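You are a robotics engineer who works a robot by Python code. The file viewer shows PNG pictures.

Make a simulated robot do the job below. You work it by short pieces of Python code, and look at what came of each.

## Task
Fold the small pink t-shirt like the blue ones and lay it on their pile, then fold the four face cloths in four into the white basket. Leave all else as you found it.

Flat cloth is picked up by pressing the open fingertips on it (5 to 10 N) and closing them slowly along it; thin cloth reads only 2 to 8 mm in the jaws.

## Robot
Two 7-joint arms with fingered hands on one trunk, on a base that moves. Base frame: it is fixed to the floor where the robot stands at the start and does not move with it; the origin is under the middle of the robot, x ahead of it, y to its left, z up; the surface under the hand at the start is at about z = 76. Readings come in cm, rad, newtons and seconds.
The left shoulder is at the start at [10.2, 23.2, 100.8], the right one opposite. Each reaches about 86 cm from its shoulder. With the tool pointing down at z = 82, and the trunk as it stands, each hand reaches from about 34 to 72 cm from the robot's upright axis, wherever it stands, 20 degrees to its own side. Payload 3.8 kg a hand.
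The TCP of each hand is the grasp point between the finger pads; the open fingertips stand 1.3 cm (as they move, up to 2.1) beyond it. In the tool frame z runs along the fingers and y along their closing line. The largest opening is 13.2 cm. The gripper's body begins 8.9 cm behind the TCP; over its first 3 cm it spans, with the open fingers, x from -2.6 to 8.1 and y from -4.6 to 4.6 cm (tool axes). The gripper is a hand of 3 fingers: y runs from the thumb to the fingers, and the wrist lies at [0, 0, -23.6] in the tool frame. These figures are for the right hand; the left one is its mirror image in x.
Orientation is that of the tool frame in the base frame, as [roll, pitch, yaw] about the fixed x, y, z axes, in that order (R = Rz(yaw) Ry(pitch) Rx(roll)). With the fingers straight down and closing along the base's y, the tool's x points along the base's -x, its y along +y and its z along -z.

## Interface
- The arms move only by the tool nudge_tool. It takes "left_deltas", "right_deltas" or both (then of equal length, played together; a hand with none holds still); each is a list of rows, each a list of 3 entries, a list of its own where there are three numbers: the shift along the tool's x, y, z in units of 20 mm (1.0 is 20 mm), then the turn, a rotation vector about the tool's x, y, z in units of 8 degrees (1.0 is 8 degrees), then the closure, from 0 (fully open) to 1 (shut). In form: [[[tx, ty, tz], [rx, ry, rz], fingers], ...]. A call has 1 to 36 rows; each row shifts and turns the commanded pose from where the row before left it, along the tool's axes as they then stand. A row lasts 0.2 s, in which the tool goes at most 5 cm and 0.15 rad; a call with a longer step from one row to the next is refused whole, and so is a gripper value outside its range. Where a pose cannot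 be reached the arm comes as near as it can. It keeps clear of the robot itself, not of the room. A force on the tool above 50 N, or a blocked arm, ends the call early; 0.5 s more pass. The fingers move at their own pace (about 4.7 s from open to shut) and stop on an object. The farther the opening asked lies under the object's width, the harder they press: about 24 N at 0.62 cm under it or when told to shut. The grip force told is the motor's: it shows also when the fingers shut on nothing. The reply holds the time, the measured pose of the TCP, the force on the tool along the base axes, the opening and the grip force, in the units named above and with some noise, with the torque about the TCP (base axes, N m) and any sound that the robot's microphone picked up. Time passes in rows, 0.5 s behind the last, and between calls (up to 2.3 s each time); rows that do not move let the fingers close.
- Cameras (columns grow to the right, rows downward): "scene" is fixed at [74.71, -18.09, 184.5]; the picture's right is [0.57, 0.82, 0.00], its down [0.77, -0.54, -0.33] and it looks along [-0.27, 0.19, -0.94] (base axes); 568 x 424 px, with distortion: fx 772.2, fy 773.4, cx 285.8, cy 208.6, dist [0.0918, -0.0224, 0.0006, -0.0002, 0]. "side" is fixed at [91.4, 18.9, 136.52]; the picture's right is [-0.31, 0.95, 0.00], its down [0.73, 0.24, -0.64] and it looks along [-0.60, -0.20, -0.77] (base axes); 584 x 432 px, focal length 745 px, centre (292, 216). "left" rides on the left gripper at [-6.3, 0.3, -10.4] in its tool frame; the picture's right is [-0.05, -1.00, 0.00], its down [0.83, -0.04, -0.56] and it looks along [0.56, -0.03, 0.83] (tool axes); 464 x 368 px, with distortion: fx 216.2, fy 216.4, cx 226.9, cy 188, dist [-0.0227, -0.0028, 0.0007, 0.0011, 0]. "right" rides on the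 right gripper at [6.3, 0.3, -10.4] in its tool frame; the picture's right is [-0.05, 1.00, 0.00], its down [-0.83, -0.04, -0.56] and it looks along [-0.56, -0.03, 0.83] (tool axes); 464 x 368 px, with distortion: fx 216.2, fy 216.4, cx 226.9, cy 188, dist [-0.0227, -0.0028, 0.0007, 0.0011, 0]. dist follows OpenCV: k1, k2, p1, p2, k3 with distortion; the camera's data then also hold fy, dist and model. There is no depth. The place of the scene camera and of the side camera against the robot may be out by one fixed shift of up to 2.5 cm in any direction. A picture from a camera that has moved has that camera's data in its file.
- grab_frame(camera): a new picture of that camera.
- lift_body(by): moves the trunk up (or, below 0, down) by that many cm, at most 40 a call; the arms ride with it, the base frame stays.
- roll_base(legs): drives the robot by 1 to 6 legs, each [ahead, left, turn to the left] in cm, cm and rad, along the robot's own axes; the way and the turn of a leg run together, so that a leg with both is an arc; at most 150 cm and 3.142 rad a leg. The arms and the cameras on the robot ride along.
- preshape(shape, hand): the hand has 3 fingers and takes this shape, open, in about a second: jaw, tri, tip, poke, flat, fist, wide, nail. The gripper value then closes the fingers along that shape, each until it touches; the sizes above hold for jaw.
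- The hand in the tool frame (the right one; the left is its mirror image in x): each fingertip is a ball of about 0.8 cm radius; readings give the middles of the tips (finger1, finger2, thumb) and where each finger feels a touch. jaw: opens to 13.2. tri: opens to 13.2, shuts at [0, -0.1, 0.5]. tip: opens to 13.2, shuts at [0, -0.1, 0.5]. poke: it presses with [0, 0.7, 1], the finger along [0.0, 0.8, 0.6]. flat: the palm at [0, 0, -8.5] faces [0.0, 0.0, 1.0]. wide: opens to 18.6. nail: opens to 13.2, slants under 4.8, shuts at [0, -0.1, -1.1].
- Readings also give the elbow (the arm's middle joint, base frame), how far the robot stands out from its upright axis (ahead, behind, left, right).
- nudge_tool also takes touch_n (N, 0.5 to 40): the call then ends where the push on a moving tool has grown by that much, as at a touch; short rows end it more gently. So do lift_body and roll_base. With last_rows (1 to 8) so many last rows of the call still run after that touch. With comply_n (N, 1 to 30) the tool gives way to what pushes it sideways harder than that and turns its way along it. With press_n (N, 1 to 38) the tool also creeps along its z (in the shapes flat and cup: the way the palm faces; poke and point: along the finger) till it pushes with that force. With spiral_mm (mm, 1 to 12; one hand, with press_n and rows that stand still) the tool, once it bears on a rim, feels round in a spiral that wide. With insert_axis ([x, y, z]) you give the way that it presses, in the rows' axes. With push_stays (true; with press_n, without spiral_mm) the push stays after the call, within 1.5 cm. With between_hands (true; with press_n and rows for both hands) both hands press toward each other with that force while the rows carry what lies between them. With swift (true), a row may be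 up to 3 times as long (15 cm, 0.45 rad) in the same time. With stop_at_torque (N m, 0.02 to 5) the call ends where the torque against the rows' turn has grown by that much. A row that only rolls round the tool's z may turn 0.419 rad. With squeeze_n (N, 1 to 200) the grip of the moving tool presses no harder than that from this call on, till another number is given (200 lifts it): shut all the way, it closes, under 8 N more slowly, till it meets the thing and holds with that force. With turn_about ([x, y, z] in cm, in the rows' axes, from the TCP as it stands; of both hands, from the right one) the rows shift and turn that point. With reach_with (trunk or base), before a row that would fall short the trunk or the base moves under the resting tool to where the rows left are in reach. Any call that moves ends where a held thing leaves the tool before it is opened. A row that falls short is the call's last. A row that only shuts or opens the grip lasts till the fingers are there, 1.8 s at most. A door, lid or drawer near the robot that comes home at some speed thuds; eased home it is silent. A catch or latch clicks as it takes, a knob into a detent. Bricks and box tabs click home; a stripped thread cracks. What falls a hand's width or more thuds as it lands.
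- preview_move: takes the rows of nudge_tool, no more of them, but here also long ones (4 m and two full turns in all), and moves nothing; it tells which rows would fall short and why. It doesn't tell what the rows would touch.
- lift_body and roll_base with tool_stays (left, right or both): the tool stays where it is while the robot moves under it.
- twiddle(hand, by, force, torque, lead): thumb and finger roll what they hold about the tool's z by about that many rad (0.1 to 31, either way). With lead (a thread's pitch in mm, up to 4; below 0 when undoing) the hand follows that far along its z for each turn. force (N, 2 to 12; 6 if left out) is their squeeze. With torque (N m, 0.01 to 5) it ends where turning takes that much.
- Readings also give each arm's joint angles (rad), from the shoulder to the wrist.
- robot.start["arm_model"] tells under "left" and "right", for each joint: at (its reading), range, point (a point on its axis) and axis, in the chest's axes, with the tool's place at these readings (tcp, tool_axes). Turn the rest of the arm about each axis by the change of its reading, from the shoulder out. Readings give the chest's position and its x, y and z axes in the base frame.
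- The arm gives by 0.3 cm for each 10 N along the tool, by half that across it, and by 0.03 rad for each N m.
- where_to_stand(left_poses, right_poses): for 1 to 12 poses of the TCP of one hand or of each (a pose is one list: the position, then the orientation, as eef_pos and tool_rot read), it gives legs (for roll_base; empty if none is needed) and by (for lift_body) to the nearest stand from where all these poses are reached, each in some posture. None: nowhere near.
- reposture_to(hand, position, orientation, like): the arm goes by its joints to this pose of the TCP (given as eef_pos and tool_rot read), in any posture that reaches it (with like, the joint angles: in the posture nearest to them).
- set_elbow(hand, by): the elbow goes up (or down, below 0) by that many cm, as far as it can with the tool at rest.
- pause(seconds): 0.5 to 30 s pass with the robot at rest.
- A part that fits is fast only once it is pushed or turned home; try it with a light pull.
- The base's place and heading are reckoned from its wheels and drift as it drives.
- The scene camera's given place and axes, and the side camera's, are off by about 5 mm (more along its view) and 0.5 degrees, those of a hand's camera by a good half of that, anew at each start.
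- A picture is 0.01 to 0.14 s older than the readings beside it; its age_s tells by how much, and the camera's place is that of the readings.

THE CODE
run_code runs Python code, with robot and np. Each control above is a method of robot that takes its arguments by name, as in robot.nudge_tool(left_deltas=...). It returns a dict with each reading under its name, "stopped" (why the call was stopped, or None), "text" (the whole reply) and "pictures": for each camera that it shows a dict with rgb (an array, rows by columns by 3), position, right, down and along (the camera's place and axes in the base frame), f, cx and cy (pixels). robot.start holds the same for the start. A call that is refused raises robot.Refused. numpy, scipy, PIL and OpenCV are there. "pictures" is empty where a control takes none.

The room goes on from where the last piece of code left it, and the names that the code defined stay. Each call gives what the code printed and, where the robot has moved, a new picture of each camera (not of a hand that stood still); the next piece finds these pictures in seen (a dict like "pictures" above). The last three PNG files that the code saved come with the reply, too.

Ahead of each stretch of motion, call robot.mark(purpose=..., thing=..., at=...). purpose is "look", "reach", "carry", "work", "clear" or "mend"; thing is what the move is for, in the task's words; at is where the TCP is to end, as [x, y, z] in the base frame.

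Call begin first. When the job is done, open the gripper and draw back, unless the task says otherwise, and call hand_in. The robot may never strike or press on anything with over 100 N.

Request:
begin()

```text
The code runs in /workdir/runs/start0.
t: 0.0
left_eef_pos: [46.75, 21.22, 96.76]
left_tool_rot: [-3.14, 0.007, 3.141]
left_wrist_force: [0.0, 0.0, 0.0]
left_ft_torque: [0.0, 0.0, 0.0]
left_opening: 13.2
left_grip_force: 0.1
left_shape: jaw
left_fingertips: [[-1.17, 7.4, 0.49], [1.17, 7.4, 0.53], [0.02, -7.5, 0.35]]
left_joint angles: [2.637, 1.407, -1.581, 1.878, -1.07, 1.7, -0.541]
left_elbow: [29.3, 44.99, 114.99]
right_eef_pos: [45.1, -16.39, 89.84]
right_tool_rot: [3.133, 0.0, -3.138]
right_wrist_force: [0.0, 0.0, 0.0]
right_ft_torque: [0.0, 0.0, 0.0]
right_opening: 13.2
right_grip_force: 0.0
right_shape: jaw
right_fingertips: [[1.2, 7.45, 0.54], [-1.21, 7.37, 0.48], [0.06, -7.51, 0.4]]
right_joint angles: [2.229, 1.297, -1.204, 2.03, 1.916, -1.695, -0.298]
right_elbow: [33.9, -43.89, 108.5]
trunk travel left (down, up): [-29.1, 19.1]
robot x, y, heading: [0.14, 0.13, -0.003]
stands out: [55.0, 29.0, 52.0, 50.0]
chest position: [5.65, 0.0, 99.33]
chest axes: [[0.8382, 0.0, -0.5453], [0.0, 1.0, 0.0], [0.5453, 0.0, 0.8382]]
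at 0 s; pictures: scene, right, left, side
```

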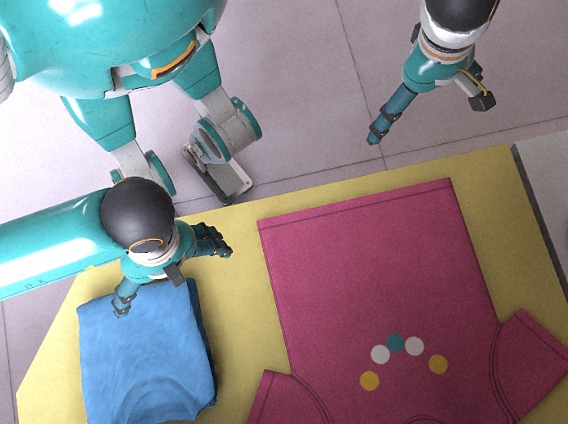

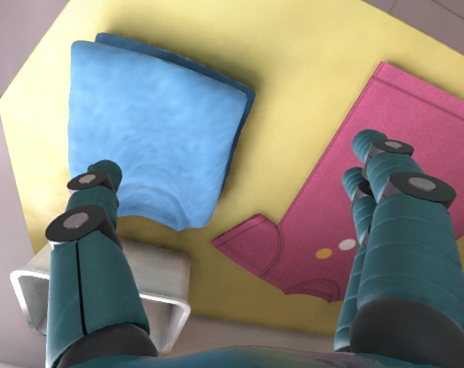

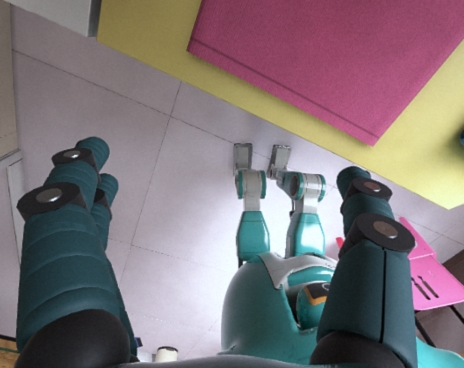

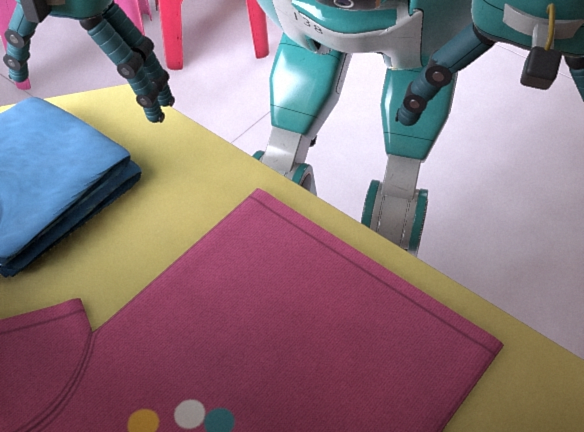

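```python
import numpy as np, cv2, os
from PIL import Image
S=robot.start
print(S.keys())
for k,p in S['pictures'].items():
    print(k,{a:(b if a!='rgb' else b.shape) for a,b in p.items()})
print(S['arm_model'])
print(os.getcwd())
def save(p,name,s=2):
    im=Image.fromarray(p['rgb']); im=im.resize((int(im.width*s),int(im.height*s)),Image.LANCZOS); im.save(name)
for k in ['scene','right','left']:
    save(S['pictures'][k],k+'0.png',2.5)
```

```text
dict_keys(['stopped', 'text', 't', 'left_eef_pos', 'left_tool_rot', 'left_wrist_force', 'left_ft_torque', 'left_opening', 'left_grip_force', 'left_shape', 'left_fingertips', 'left_joint angles', 'left_elbow', 'right_eef_pos', 'right_tool_rot', 'right_wrist_force', 'right_ft_torque', 'right_opening', 'right_grip_force', 'right_shape', 'right_fingertips', 'right_joint angles', 'right_elbow', 'trunk travel left (down, up)', 'robot x, y, heading', 'stands out', 'chest position', 'chest axes', 'pictures', 'arm_model'])
scene {'position': array([ 74.71, -18.09, 184.5 ]), 'right': array([0.5747, 0.8184, 0.    ]), 'down': array([ 0.7722, -0.5422, -0.3314]), 'along': array([-0.2712,  0.1904, -0.9435]), 'f': 772.2, 'cx': 285.8, 'cy': 208.6, 'fy': 773.4, 'dist': array([ 0.0918, -0.0224,  0.0006, -0.0002,  0.    ]), 'model': 'radial', 'age_s': 0.072, 'rgb': (424, 568, 3)}
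right {'position': array([ 38.79, -16.13, 100.14]), 'right': array([0.048 , 0.9988, 0.009 ]), 'down': array([ 0.8308, -0.045 ,  0.5546]), 'along': array([ 0.5544, -0.019 , -0.832 ]), 'f': 216.2, 'cx': 226.9, 'cy': 188.0, 'fy': 216.4, 'dist': array([-0.0227, -0.0028,  0.0007,  0.0011,  0.    ]), 'model': 'radial', 'age_s': 0.08, 'rgb': (368, 464, 3)}
left {'position': array([ 52.88,  21.52, 107.22]), 'right': array([ 0.0518, -0.9987,  0.002 ]), 'down': array([-0.8337, -0.0422,  0.5506]), 'along': array([-0.5498, -0.0302, -0.8347]), 'f': 216.2, 'cx': 226.9, 'cy': 188.0, 'fy': 216.4, 'dist': array([-0.0227, -0.0028,  0.0007,  0.0011,  0.    ]), 'model': 'radial', 'age_s': 0.075, 'rgb': (368, 464, 3)}
side {'position': array([ 91.4 ,  18.9 , 136.52]), 'right': array([-0.3082,  0.9513,  0.    ]), 'down': array([ 0.7346,  0.238 , -0.6353]), 'along': array([-0.6044, -0.1958, -0.7722]), 'f': 745.1, 'cx': 292.0, 'cy': 216.0, 'age_s': 0.083, 'rgb': (432, 584, 3)}
{'left': {'at': [2.63684, 1.40743, -1.58074, 1.8778, -1.07024, 1.6996, -0.5414], 'range': [[-1.15192, 2.96706], [-0.40143, 2.56563], [-2.56563, 2.56563], [0.03491, 2.51327], [-2.86234, 2.86234], [-2.00713, 2.00713], [-3.00197, 3.00197]], 'point': [[2.0, 17.39, 0.0], [2.99, 23.16, 3.65], [5.08, 30.31, 9.83], [11.26, 45.04, 26.04], [15.65, 38.45, 32.09], [22.84, 21.26, 39.98], [25.87, 21.25, 35.39]], 'axis': [[0.0, -0.9553, -0.2955], [-0.8753, -0.1429, 0.462], [-0.2162, -0.739, -0.6381], [0.8709, 0.1495, -0.4681], [-0.3554, 0.8495, -0.3899], [0.7158, 0.5156, 0.471], [-0.5506, 0.0017, 0.8348]], 'slides': [False, False, False, False, False, False, False], 'tcp': [35.85, 21.22, 20.25], 'tool_axes': [[-0.8348, -0.0003, -0.5506], [0.0007, 1.0, -0.0015], [0.5506, -0.0017, -0.8348]]}, 'right': {'at': [2.22896, 1.29643, -1.2041, 2.02982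, 1.91567, -1.69541, -0.29863], 'range': [[-1.15192, 2.96706], [-0.40143, 2.56563], [-2.56563, 2.56563], [0.03491, 2.51327], [-2.86234, 2.86234], [-2.00713, 2.00713], [-3.00197, 3.00197]], 'point': [[2.0, -17.39, 0.0], [3.61, -23.32, 3.14], [7.77, -30.13, 8.61], [18.66, -43.91, 23.09], [21.93, -35.82, 27.9], [25.34, -16.62, 33.34], [28.34, -16.57, 28.73]], 'axis': [[0.0, -0.9553, 0.2955], [0.6117, -0.2338, -0.7557], [0.4298, -0.7039, 0.5656], [-0.8092, -0.0223, 0.5871], [0.1688, 0.9484, 0.2686], [0.8032, -0.2903, 0.5202], [0.5458, 0.009, -0.8378]], 'slides': [False, False, False, False, False, False, False], 'tcp': [38.24, -16.41, 13.54], 'tool_axes': [[-0.8378, -0.0042, -0.5459], [-0.0084, 1.0, 0.0053], [0.5458, 0.009, -0.8378]]}}
/workdir/runs/start0
at 0 s; pictures: scene0.png, right0.png, left0.png
```

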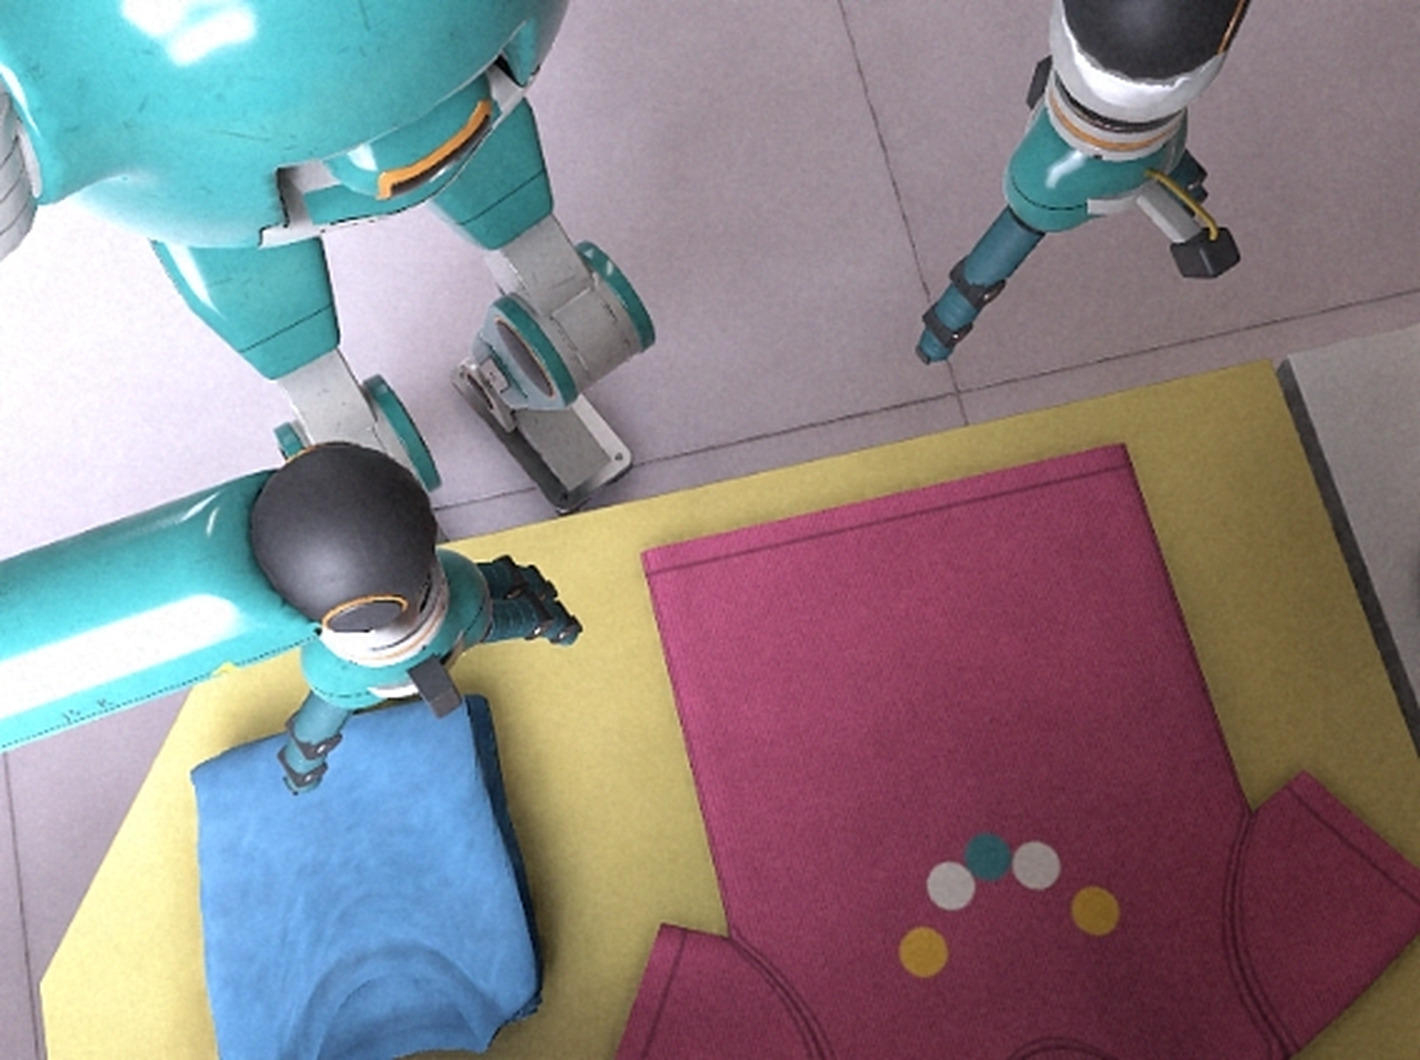

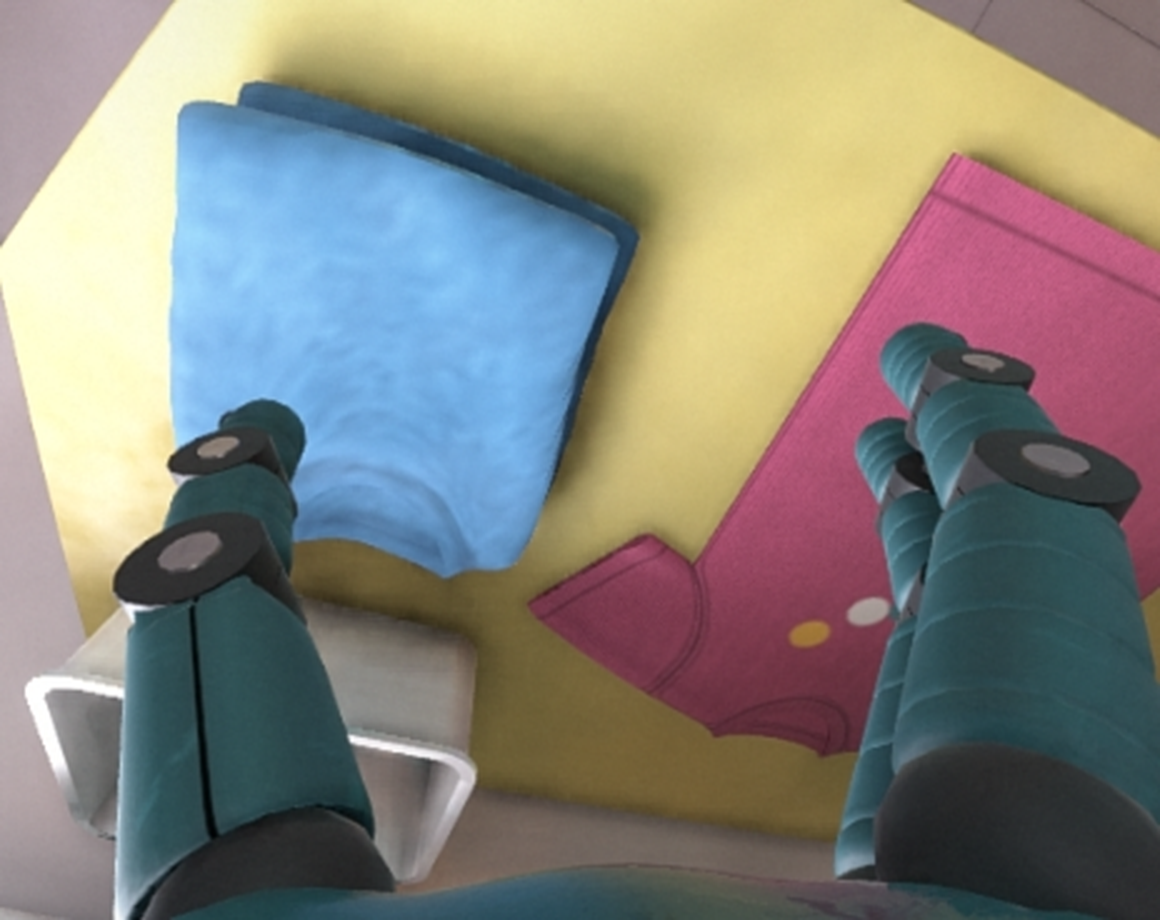

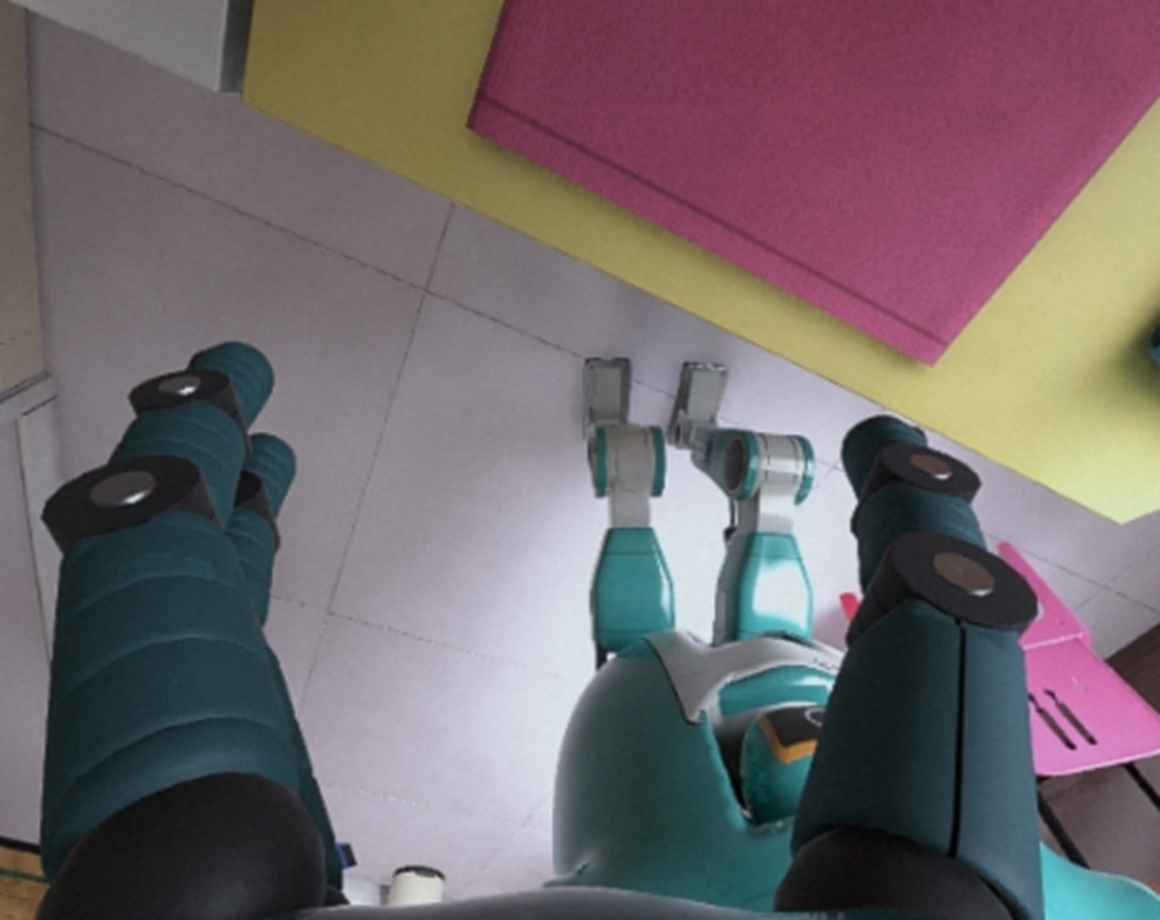

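```python
from scipy.spatial.transform import Rotation as Rot
def cam(p):
    R=np.array([p['right'],p['down'],p['along']],float)
    K=np.array([[p['f'],0,p['cx']],[0,p.get('fy',p['f']),p['cy']],[0,0,1]],float)
    d=np.array(p.get('dist',np.zeros(5)),float)
    return R,np.array(p['position'],float),K,d
def proj(p,P):
    R,c,K,d=cam(p); P=np.asarray(P,float); q=(P-c)@R.T
    z=q[...,2]; x=q[...,0]/z; y=q[...,1]/z; r2=x*x+y*y
    k=1+d[0]*r2+d[1]*r2*r2
    xd=x*k+2*d[2]*x*y+d[3]*(r2+2*x*x); yd=y*k+d[2]*(r2+2*y*y)+2*d[3]*x*y
    u=K[0,0]*xd+K[0,2]; v=K[1,1]*yd+K[1,2]
    bad=(z<=0.1)|(r2>4)
    u=np.where(bad,-999,u); v=np.where(bad,-999,v)
    return np.stack([u,v],-1)
def ray(p,uv):
    R,c,K,d=cam(p)
    n=cv2.undistortPoints(np.array([[uv]],float),K,d)[0,0]
    v=R.T@np.array([n[0],n[1],1]); return c,v/np.linalg.norm(v)
def back(p,uv,z=76):
    c,v=ray(p,uv); return c+v*(z-c[2])/v[2]
def tri(obs):
    A=np.zeros((3,3));b=np.zeros(3)
    for p,uv in obs:
        c,v=ray(p,uv); M=np.eye(3)-np.outer(v,v); A+=M;b+=M@c
    X=np.linalg.solve(A,b)
    return X,[round(float(np.linalg.norm(np.cross(X-ray(p,uv)[0],ray(p,uv)[1]))),2) for p,uv in obs]
def ortho(p,xr,yr,z=76,s=10,grid=10):
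    xs=np.arange(xr[1],xr[0],-1/s); ys=np.arange(yr[1],yr[0],-1/s)
    X,Y=np.meshgrid(xs,ys,indexing='ij')
    uv=proj(p,np.stack([X,Y,np.full_like(X,z)],-1)).astype(np.float32)
    im=cv2.remap(p['rgb'],uv[...,0],uv[...,1],cv2.INTER_CUBIC)
    im=np.ascontiguousarray(im)
    if grid:
        ov=im.copy()
        for x in range(int(np.ceil(xr[0]/grid)*grid),int(xr[1])+1,grid):
            r=int(round((xr[1]-x)*s)); cv2.line(ov,(0,r),(im.shape[1],r),(255,255,255),1); cv2.putText(im,str(x),(2,r-2),0,0.45,(0,255,0),1);cv2.putText(ov,str(x),(2,r-2),0,0.45,(0,255,0),1)
        for y in range(int(np.ceil(yr[0]/grid)*grid),int(yr[1])+1,grid):
            c=int(round((yr[1]-y)*s)); cv2.line(ov,(c,0),(c,im.shape[0]),(255,255,255),1); cv2.putText(im,str(y),(c+2,12),0,0.45,(0,255,0),1);cv2.putText(ov,str(y),(c+2,12),0,0.45,(0,255,0),1)
        im=cv2.addWeighted(im,0.65,ov,0.35,0)
    return im
P0=S['pictures']
for k in ['scene','right','side']:
    Image.fromarray(ortho(P0[k],(15,115),(-65,55),s=9)).save('o_'+k+'.png')
# corners
obs={'hemR':[(P0['scene'],(257.3,221)),(P0['right'],(382,61.5)),(P0['left'],(373,146)),(P0['side'],(258,188))],
'hemL':[(P0['scene'],(450,177.6)),(P0['left'],(187,50.5)),(P0['side'],(503,345))]}
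for k,o in obs.items():
    print(k,tri(o),[back(p,uv).round(1) for p,uv in o])
```

```text
hemR (array([41.64275   , -1.02426133, 76.3295468 ]), [1.12, 0.95, 0.46, 0.06]) [array([42.7, -0.8, 76. ]), array([40.7, -0.7, 76. ]), array([41.3, -1.8, 76. ]), array([41.4, -1.2, 76. ])]
hemL (array([52.90938174, 26.65372219, 76.06018322]), [0.8, 0.7, 0.19]) [array([53.7, 26.9, 76. ]), array([52.3, 26.4, 76. ]), array([52.7, 26.8, 76. ])]
at 0 s; pictures: o_scene.png, o_right.png, o_side.png
```

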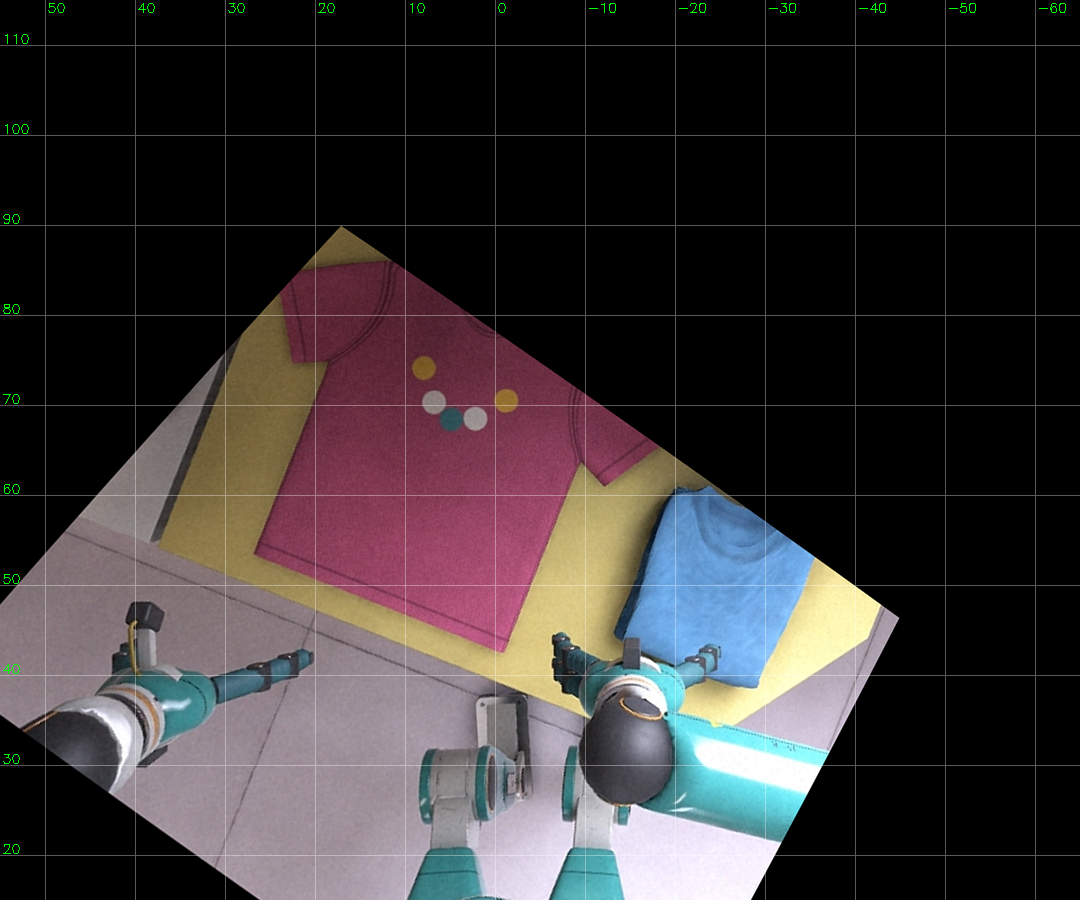

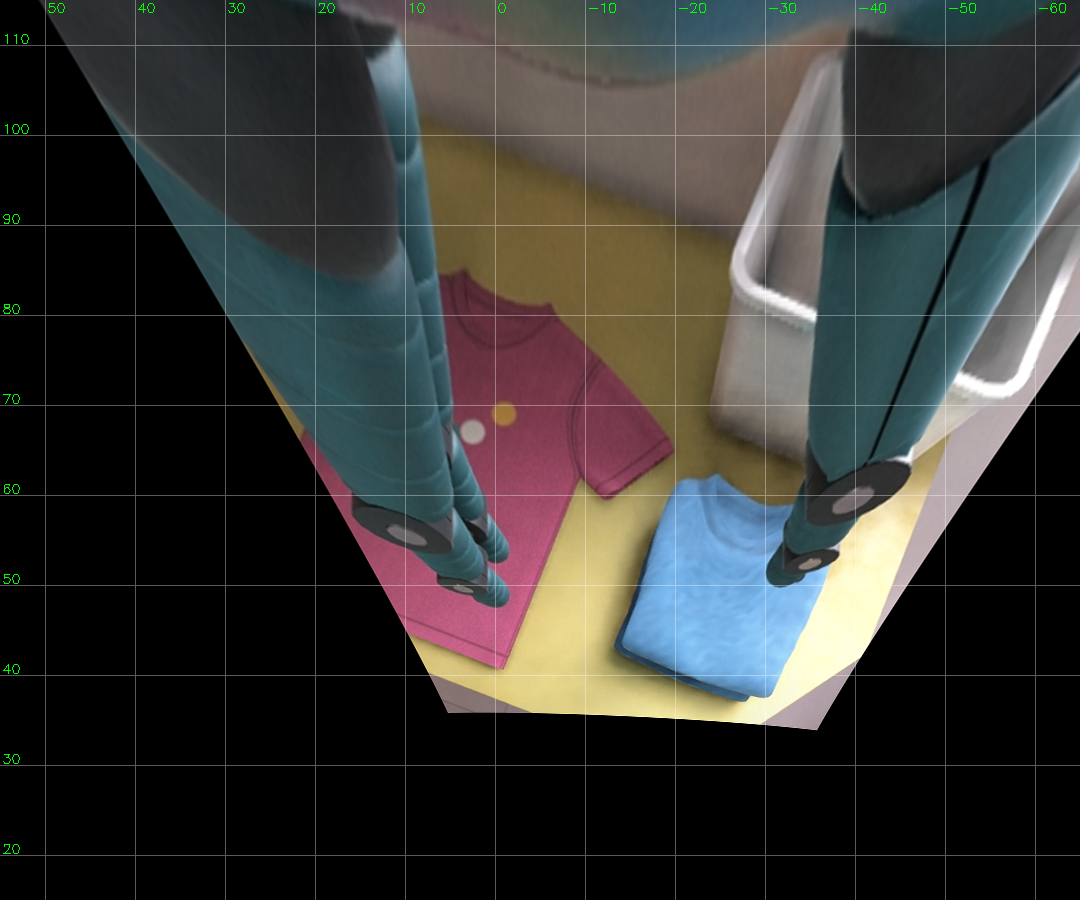

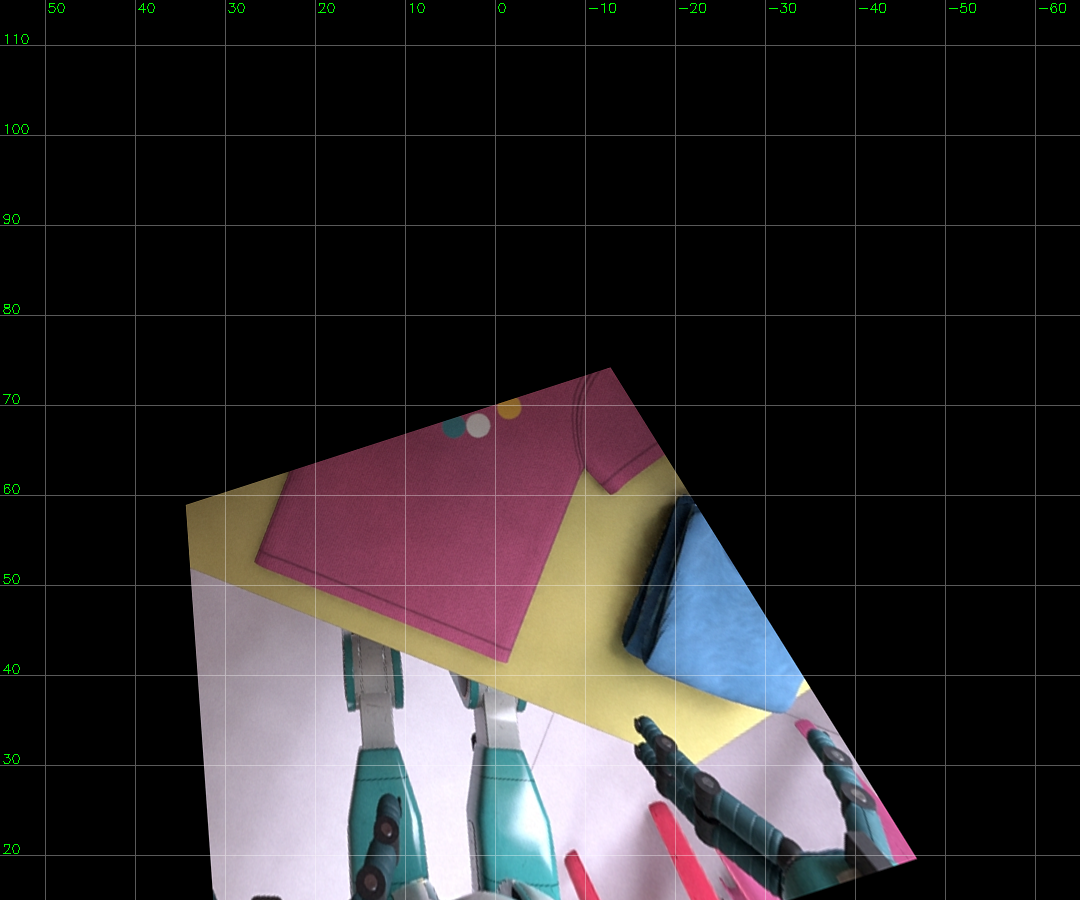

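```python
def grab(c,n=1):
    ps=[robot.grab_frame(camera=c)['pictures'][c] for _ in range(n)]
    p=dict(ps[-1]); p['rgb']=np.mean([q['rgb'].astype(float) for q in ps],0).round().astype(np.uint8); return p
def crop(p,box,name,s=4,gamma=1.0):
    a=p['rgb'][box[1]:box[3],box[0]:box[2]].astype(float)/255
    a=(a**gamma*255).astype(np.uint8)
    Image.fromarray(a).resize((int(a.shape[1]*s),int(a.shape[0]*s)),Image.BICUBIC).save(name)
A={c:grab(c,6) for c in ['scene','side','right','left']}
crop(A['scene'],(50,250,250,424),'a.png',5)
crop(A['side'],(0,80,180,300),'b.png',5,0.6)
crop(A['right'],(40,15,400,330),'c.png',3.5)
```

```text
at 0 s; pictures: a.png, b.png, c.png
```

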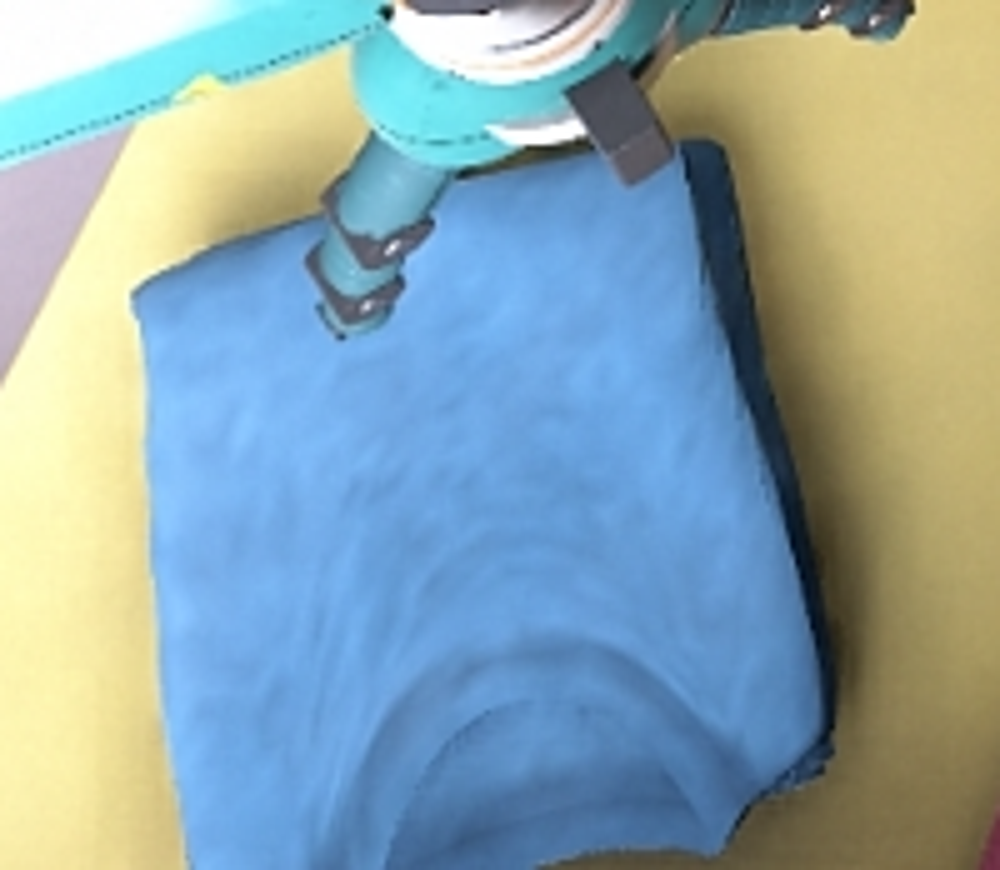

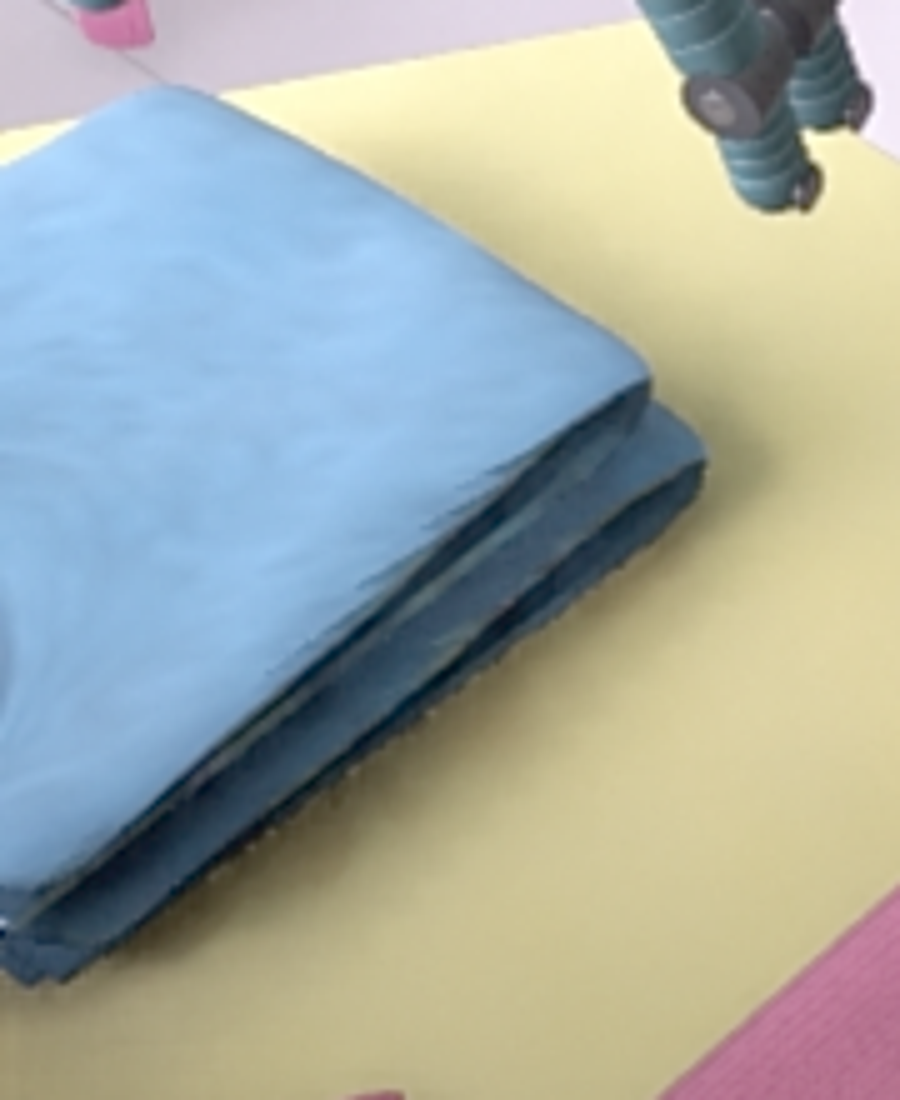

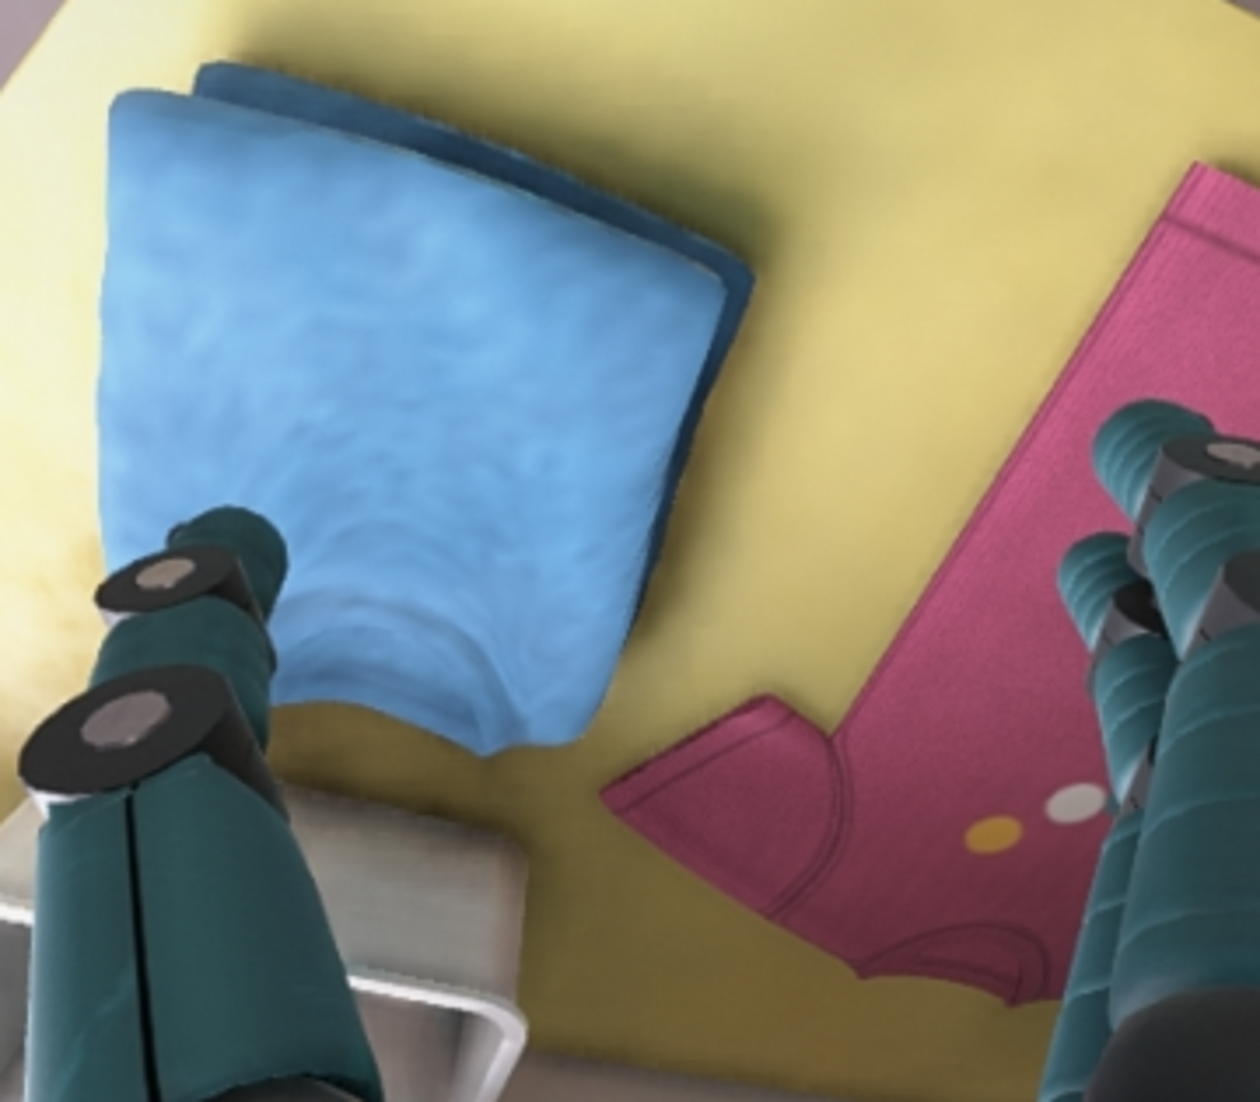

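```python
def mark_pts(p,pts,name,s=2.5):
    im=cv2.resize(p['rgb'],None,fx=s,fy=s,interpolation=cv2.INTER_CUBIC)
    for q in pts:
        cv2.circle(im,(int((q[0]+.5)*s),int((q[1]+.5)*s)),4,(0,255,0),1)
    Image.fromarray(im).save(name)
sc,si,ri,le=A['scene'],A['side'],A['right'],A['left']
obs={'kneeL':[(sc,(227,130)),(si,(394,212)),(le,(251,184))],
'dotY':[(sc,(369.5,380.5)),(si,(143,422)),(ri,(323.7,253.3))],
'dotW':[(sc,(380.3,354)),(si,(190,414)),(ri,(347,244))],
'sleeveLow':[(sc,(265,369.5)),(si,(79,297)),(ri,(260,213.5))],
'pit':[(sc,(291,374)),(si,(93,332)),(ri,(278,225))],
'tabcornerNR':[(si,(129,84)),(le,(449,209))],
'tabcornerNL':[(sc,(508,143.5)),(le,(96,40))],
'pileNL':[(si,(130,156)),(ri,(247,95))],
'pileNR':[(si,(36,97)),(ri,(73,42)),(sc,(77,309))],
'pileCollarL':[(ri,(179,230.5)),(sc,(194.5,420.5))],
'greyC':[(sc,(515,142)),(le,(87,36))],
}
for k,o in obs.items():
    X,e=tri(o); print(k,X.round(1),e,[back(p,uv).round(1)[:2] for p,uv in o])
for k,uv in dict(sleeveTip=(211.5,241),shR=(261,277),colR=(285.5,294),colL=(330,302),baskBot=(190,256),tabFar1=(200,317),tabFar2=(330,336)).items():
    print(k,back(ri,uv).round(1))
crop(sc,(440,100,568,424),'a.png',3.5,0.7)
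crop(le,(0,0,200,200),'b.png',4,0.7)
crop(ri,(0,200,464,368),'c.png',3,0.7)
```

```text
kneeL [13.4 10.7 43.8] [0.63, 0.37, 0.3] [array([27.8,  3.8]), array([40.2, 13.6]), array([33.3, 16.3])]
dotY [70.  -1.1 75.8] [0.62, 0.55, 0.63] [array([70.6, -1.1]), array([69.7, -1.5]), array([69.1, -0.9])]
dotW [67.9  2.4 75.7] [0.63, 0.5, 0.67] [array([68.6,  2.3]), array([67.8,  2. ]), array([67. ,  2.5])]
sleeveLow [ 60.4 -12.3  75.9] [0.73, 0.68, 0.6] [array([ 61.1, -12.1]), array([ 60. , -12.9]), array([ 59.6, -12.1])]
pit [63.1 -9.5 75.5] [0.52, 0.54, 0.6] [array([63.7, -9.5]), array([63.1, -9.8]), array([62. , -9.2])]
tabcornerNR [ 29.6 -22.4  75.7] [0.16, 0.16] [array([ 30.2, -22. ]), array([ 29.7, -22.1])]
tabcornerNL [53.  41.3 68.5] [0.09, 0.09] [array([54.4, 37.5]), array([53. , 37.4])]
pileNL [ 43.1 -14.6  78.5] [0.49, 0.49] [array([ 41.3, -16.5]), array([ 43.3, -14. ])]
pileNR [ 38.6 -29.   78.5] [0.48, 0.86, 1.05] [array([ 35.8, -31.7]), array([ 37.6, -30.3]), array([ 38.8, -29. ])]
pileCollarL [ 61.3 -23.8  77.1] [0.24, 0.24] [array([ 62.3, -24.4]), array([ 61.2, -23.6])]
greyC [53.4 42.4 68.6] [0.02, 0.02] [array([54.8, 38.5]), array([53.3, 38.4])]
sleeveTip [ 64.9 -19.6  76. ]
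shR [ 75.1 -11.3  76. ]
colR [81.2 -6.1 76. ]
colL [85.   3.7 76. ]
baskBot [ 68.4 -23.6  76. ]
tabFar1 [ 89.4 -24.4  76. ]
tabFar2 [101.8   7.5  76. ]
at 0 s; pictures: a.png, b.png, c.png
```

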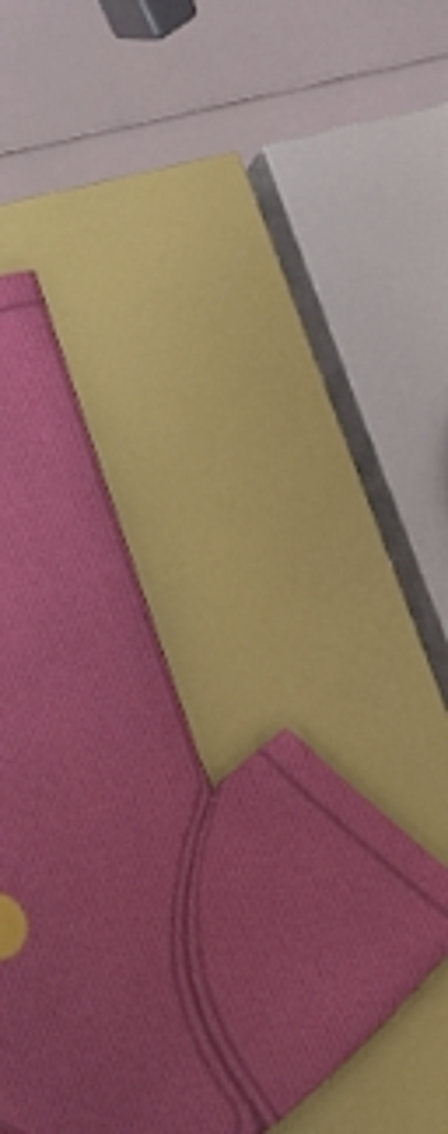

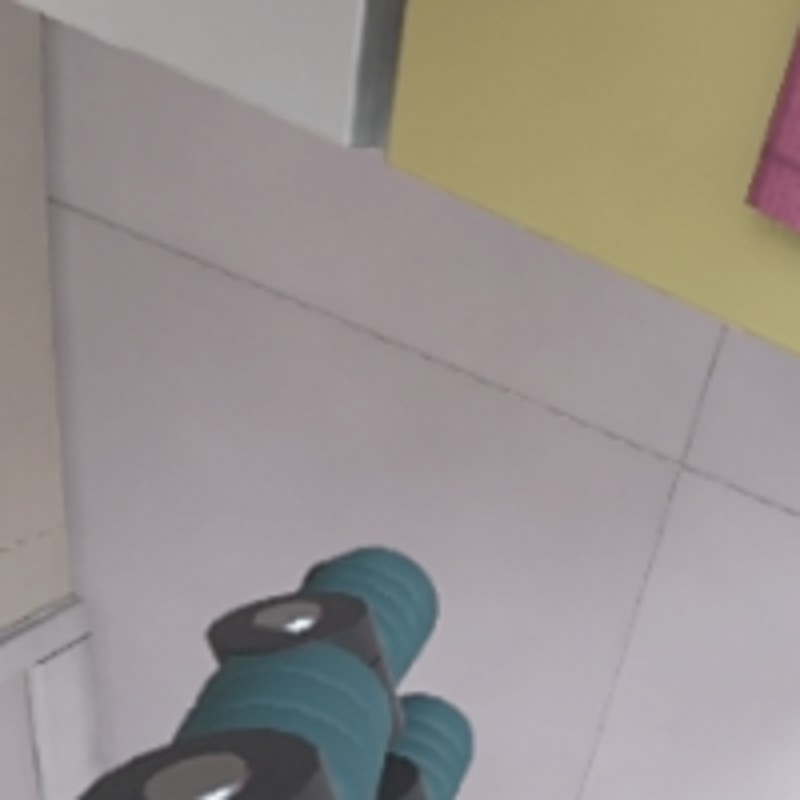

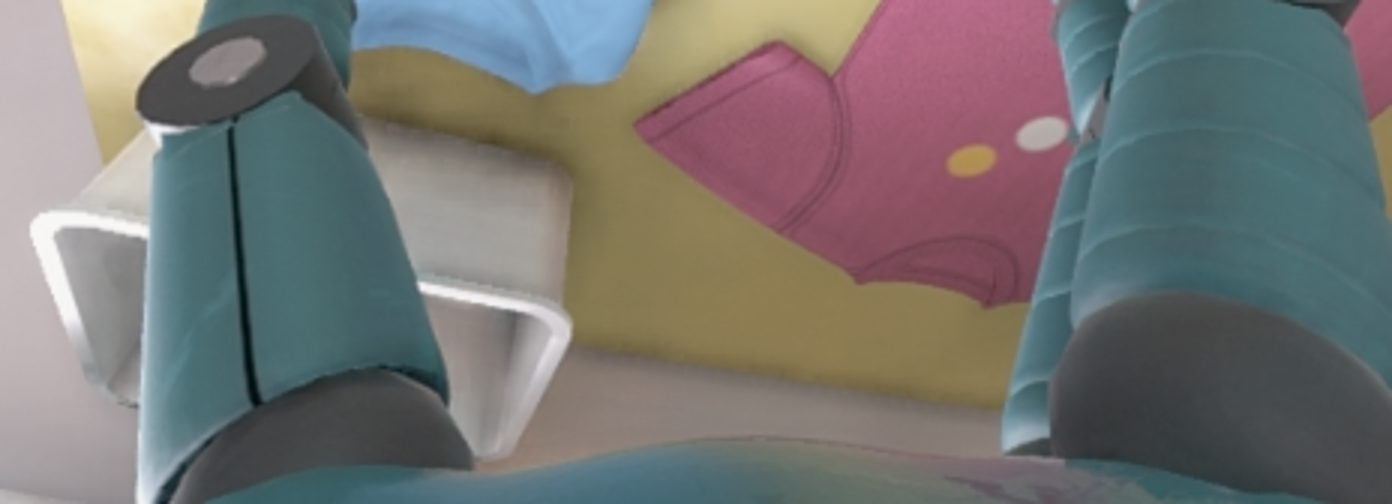

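```python
TH=np.radians(-22.1); O=np.array([47.1,12.8])
EU=np.array([np.cos(TH),np.sin(TH)]); EV=np.array([-np.sin(TH),np.cos(TH)])
def W(u,v,z=76):
    q=O+u*EU+v*EV; return np.array([q[0],q[1],z])
def T(P):
    d=np.asarray(P)[:2]-O; return np.array([d@EU,d@EV,P[2]])
def orthoT(p,ur,vr,z=76,s=10,grid=10,gamma=1.0):
    us=np.arange(ur[1],ur[0],-1/s); vs=np.arange(vr[1],vr[0],-1/s)
    U,V=np.meshgrid(us,vs,indexing='ij')
    X=O[0]+U*EU[0]+V*EV[0]; Y=O[1]+U*EU[1]+V*EV[1]
    uv=proj(p,np.stack([X,Y,np.full_like(X,z)],-1)).astype(np.float32)
    im=cv2.remap(p['rgb'],uv[...,0],uv[...,1],cv2.INTER_CUBIC)
    im=np.ascontiguousarray(((im/255.)**gamma*255).astype(np.uint8))
    if grid:
        ov=im.copy()
        for x in range(int(np.ceil(ur[0]/grid)*grid),int(ur[1])+1,grid):
            r=int(round((ur[1]-x)*s)); cv2.line(ov,(0,r),(im.shape[1],r),(255,255,255),1)
            for q in (im,ov): cv2.putText(q,str(x),(2,r-2),0,0.45,(0,255,0),1)
        for y in range(int(np.ceil(vr[0]/grid)*grid),int(vr[1])+1,grid):
            c=int(round((vr[1]-y)*s)); cv2.line(ov,(c,0),(c,im.shape[0]),(255,255,255),1)
            for q in (im,ov): cv2.putText(q,str(y),(c+2,12),0,0.45,(0,255,0),1)
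        im=cv2.addWeighted(im,0.72,ov,0.28,0)
    return im
def sv(im,n): Image.fromarray(im).save(n)
sv(orthoT(sc,(-15,60),(-65,45),s=11,grid=5),'a.png')
sv(orthoT(ri,(-15,60),(-65,45),s=11,grid=5),'b.png')
for uv in [(11,5),(12,50),(18,150),(0,160),(23,158),(28,220)]:
    print(uv,T(back(le,uv,0)).round(0))
print('robot',T([0,0,0]))
for k,o in obs.items(): print(k,T(tri(o)[0]).round(1))
print([m for m in dir(robot) if not m.startswith('_')])
```

```text
(11, 5) [-19.  94.   0.]
(12, 50) [-37.  94.   0.]
(18, 150) [-88.  94.   0.]
(0, 160) [-99. 104.   0.]
(23, 158) [-92.  92.  -0.]
(28, 220) [-142.   91.    0.]
robot [-38.82382795 -29.57972927   0.        ]
kneeL [-30.5 -14.6  43.8]
dotY [26.4 -4.3 75.8]
dotW [23.2 -1.8 75.7]
sleeveLow [ 21.8 -18.2  75.9]
pit [ 23.2 -14.6  75.5]
tabcornerNR [ -3.  -39.2  75.7]
tabcornerNL [-5.3 28.6 68.5]
pileNL [  6.6 -26.9  78.5]
pileNR [  7.8 -41.9  78.5]
pileCollarL [ 26.9 -28.6  77.1]
greyC [-5.2 29.8 68.6]
['Refused', 'start']
at 0 s; pictures: a.png, b.png
```

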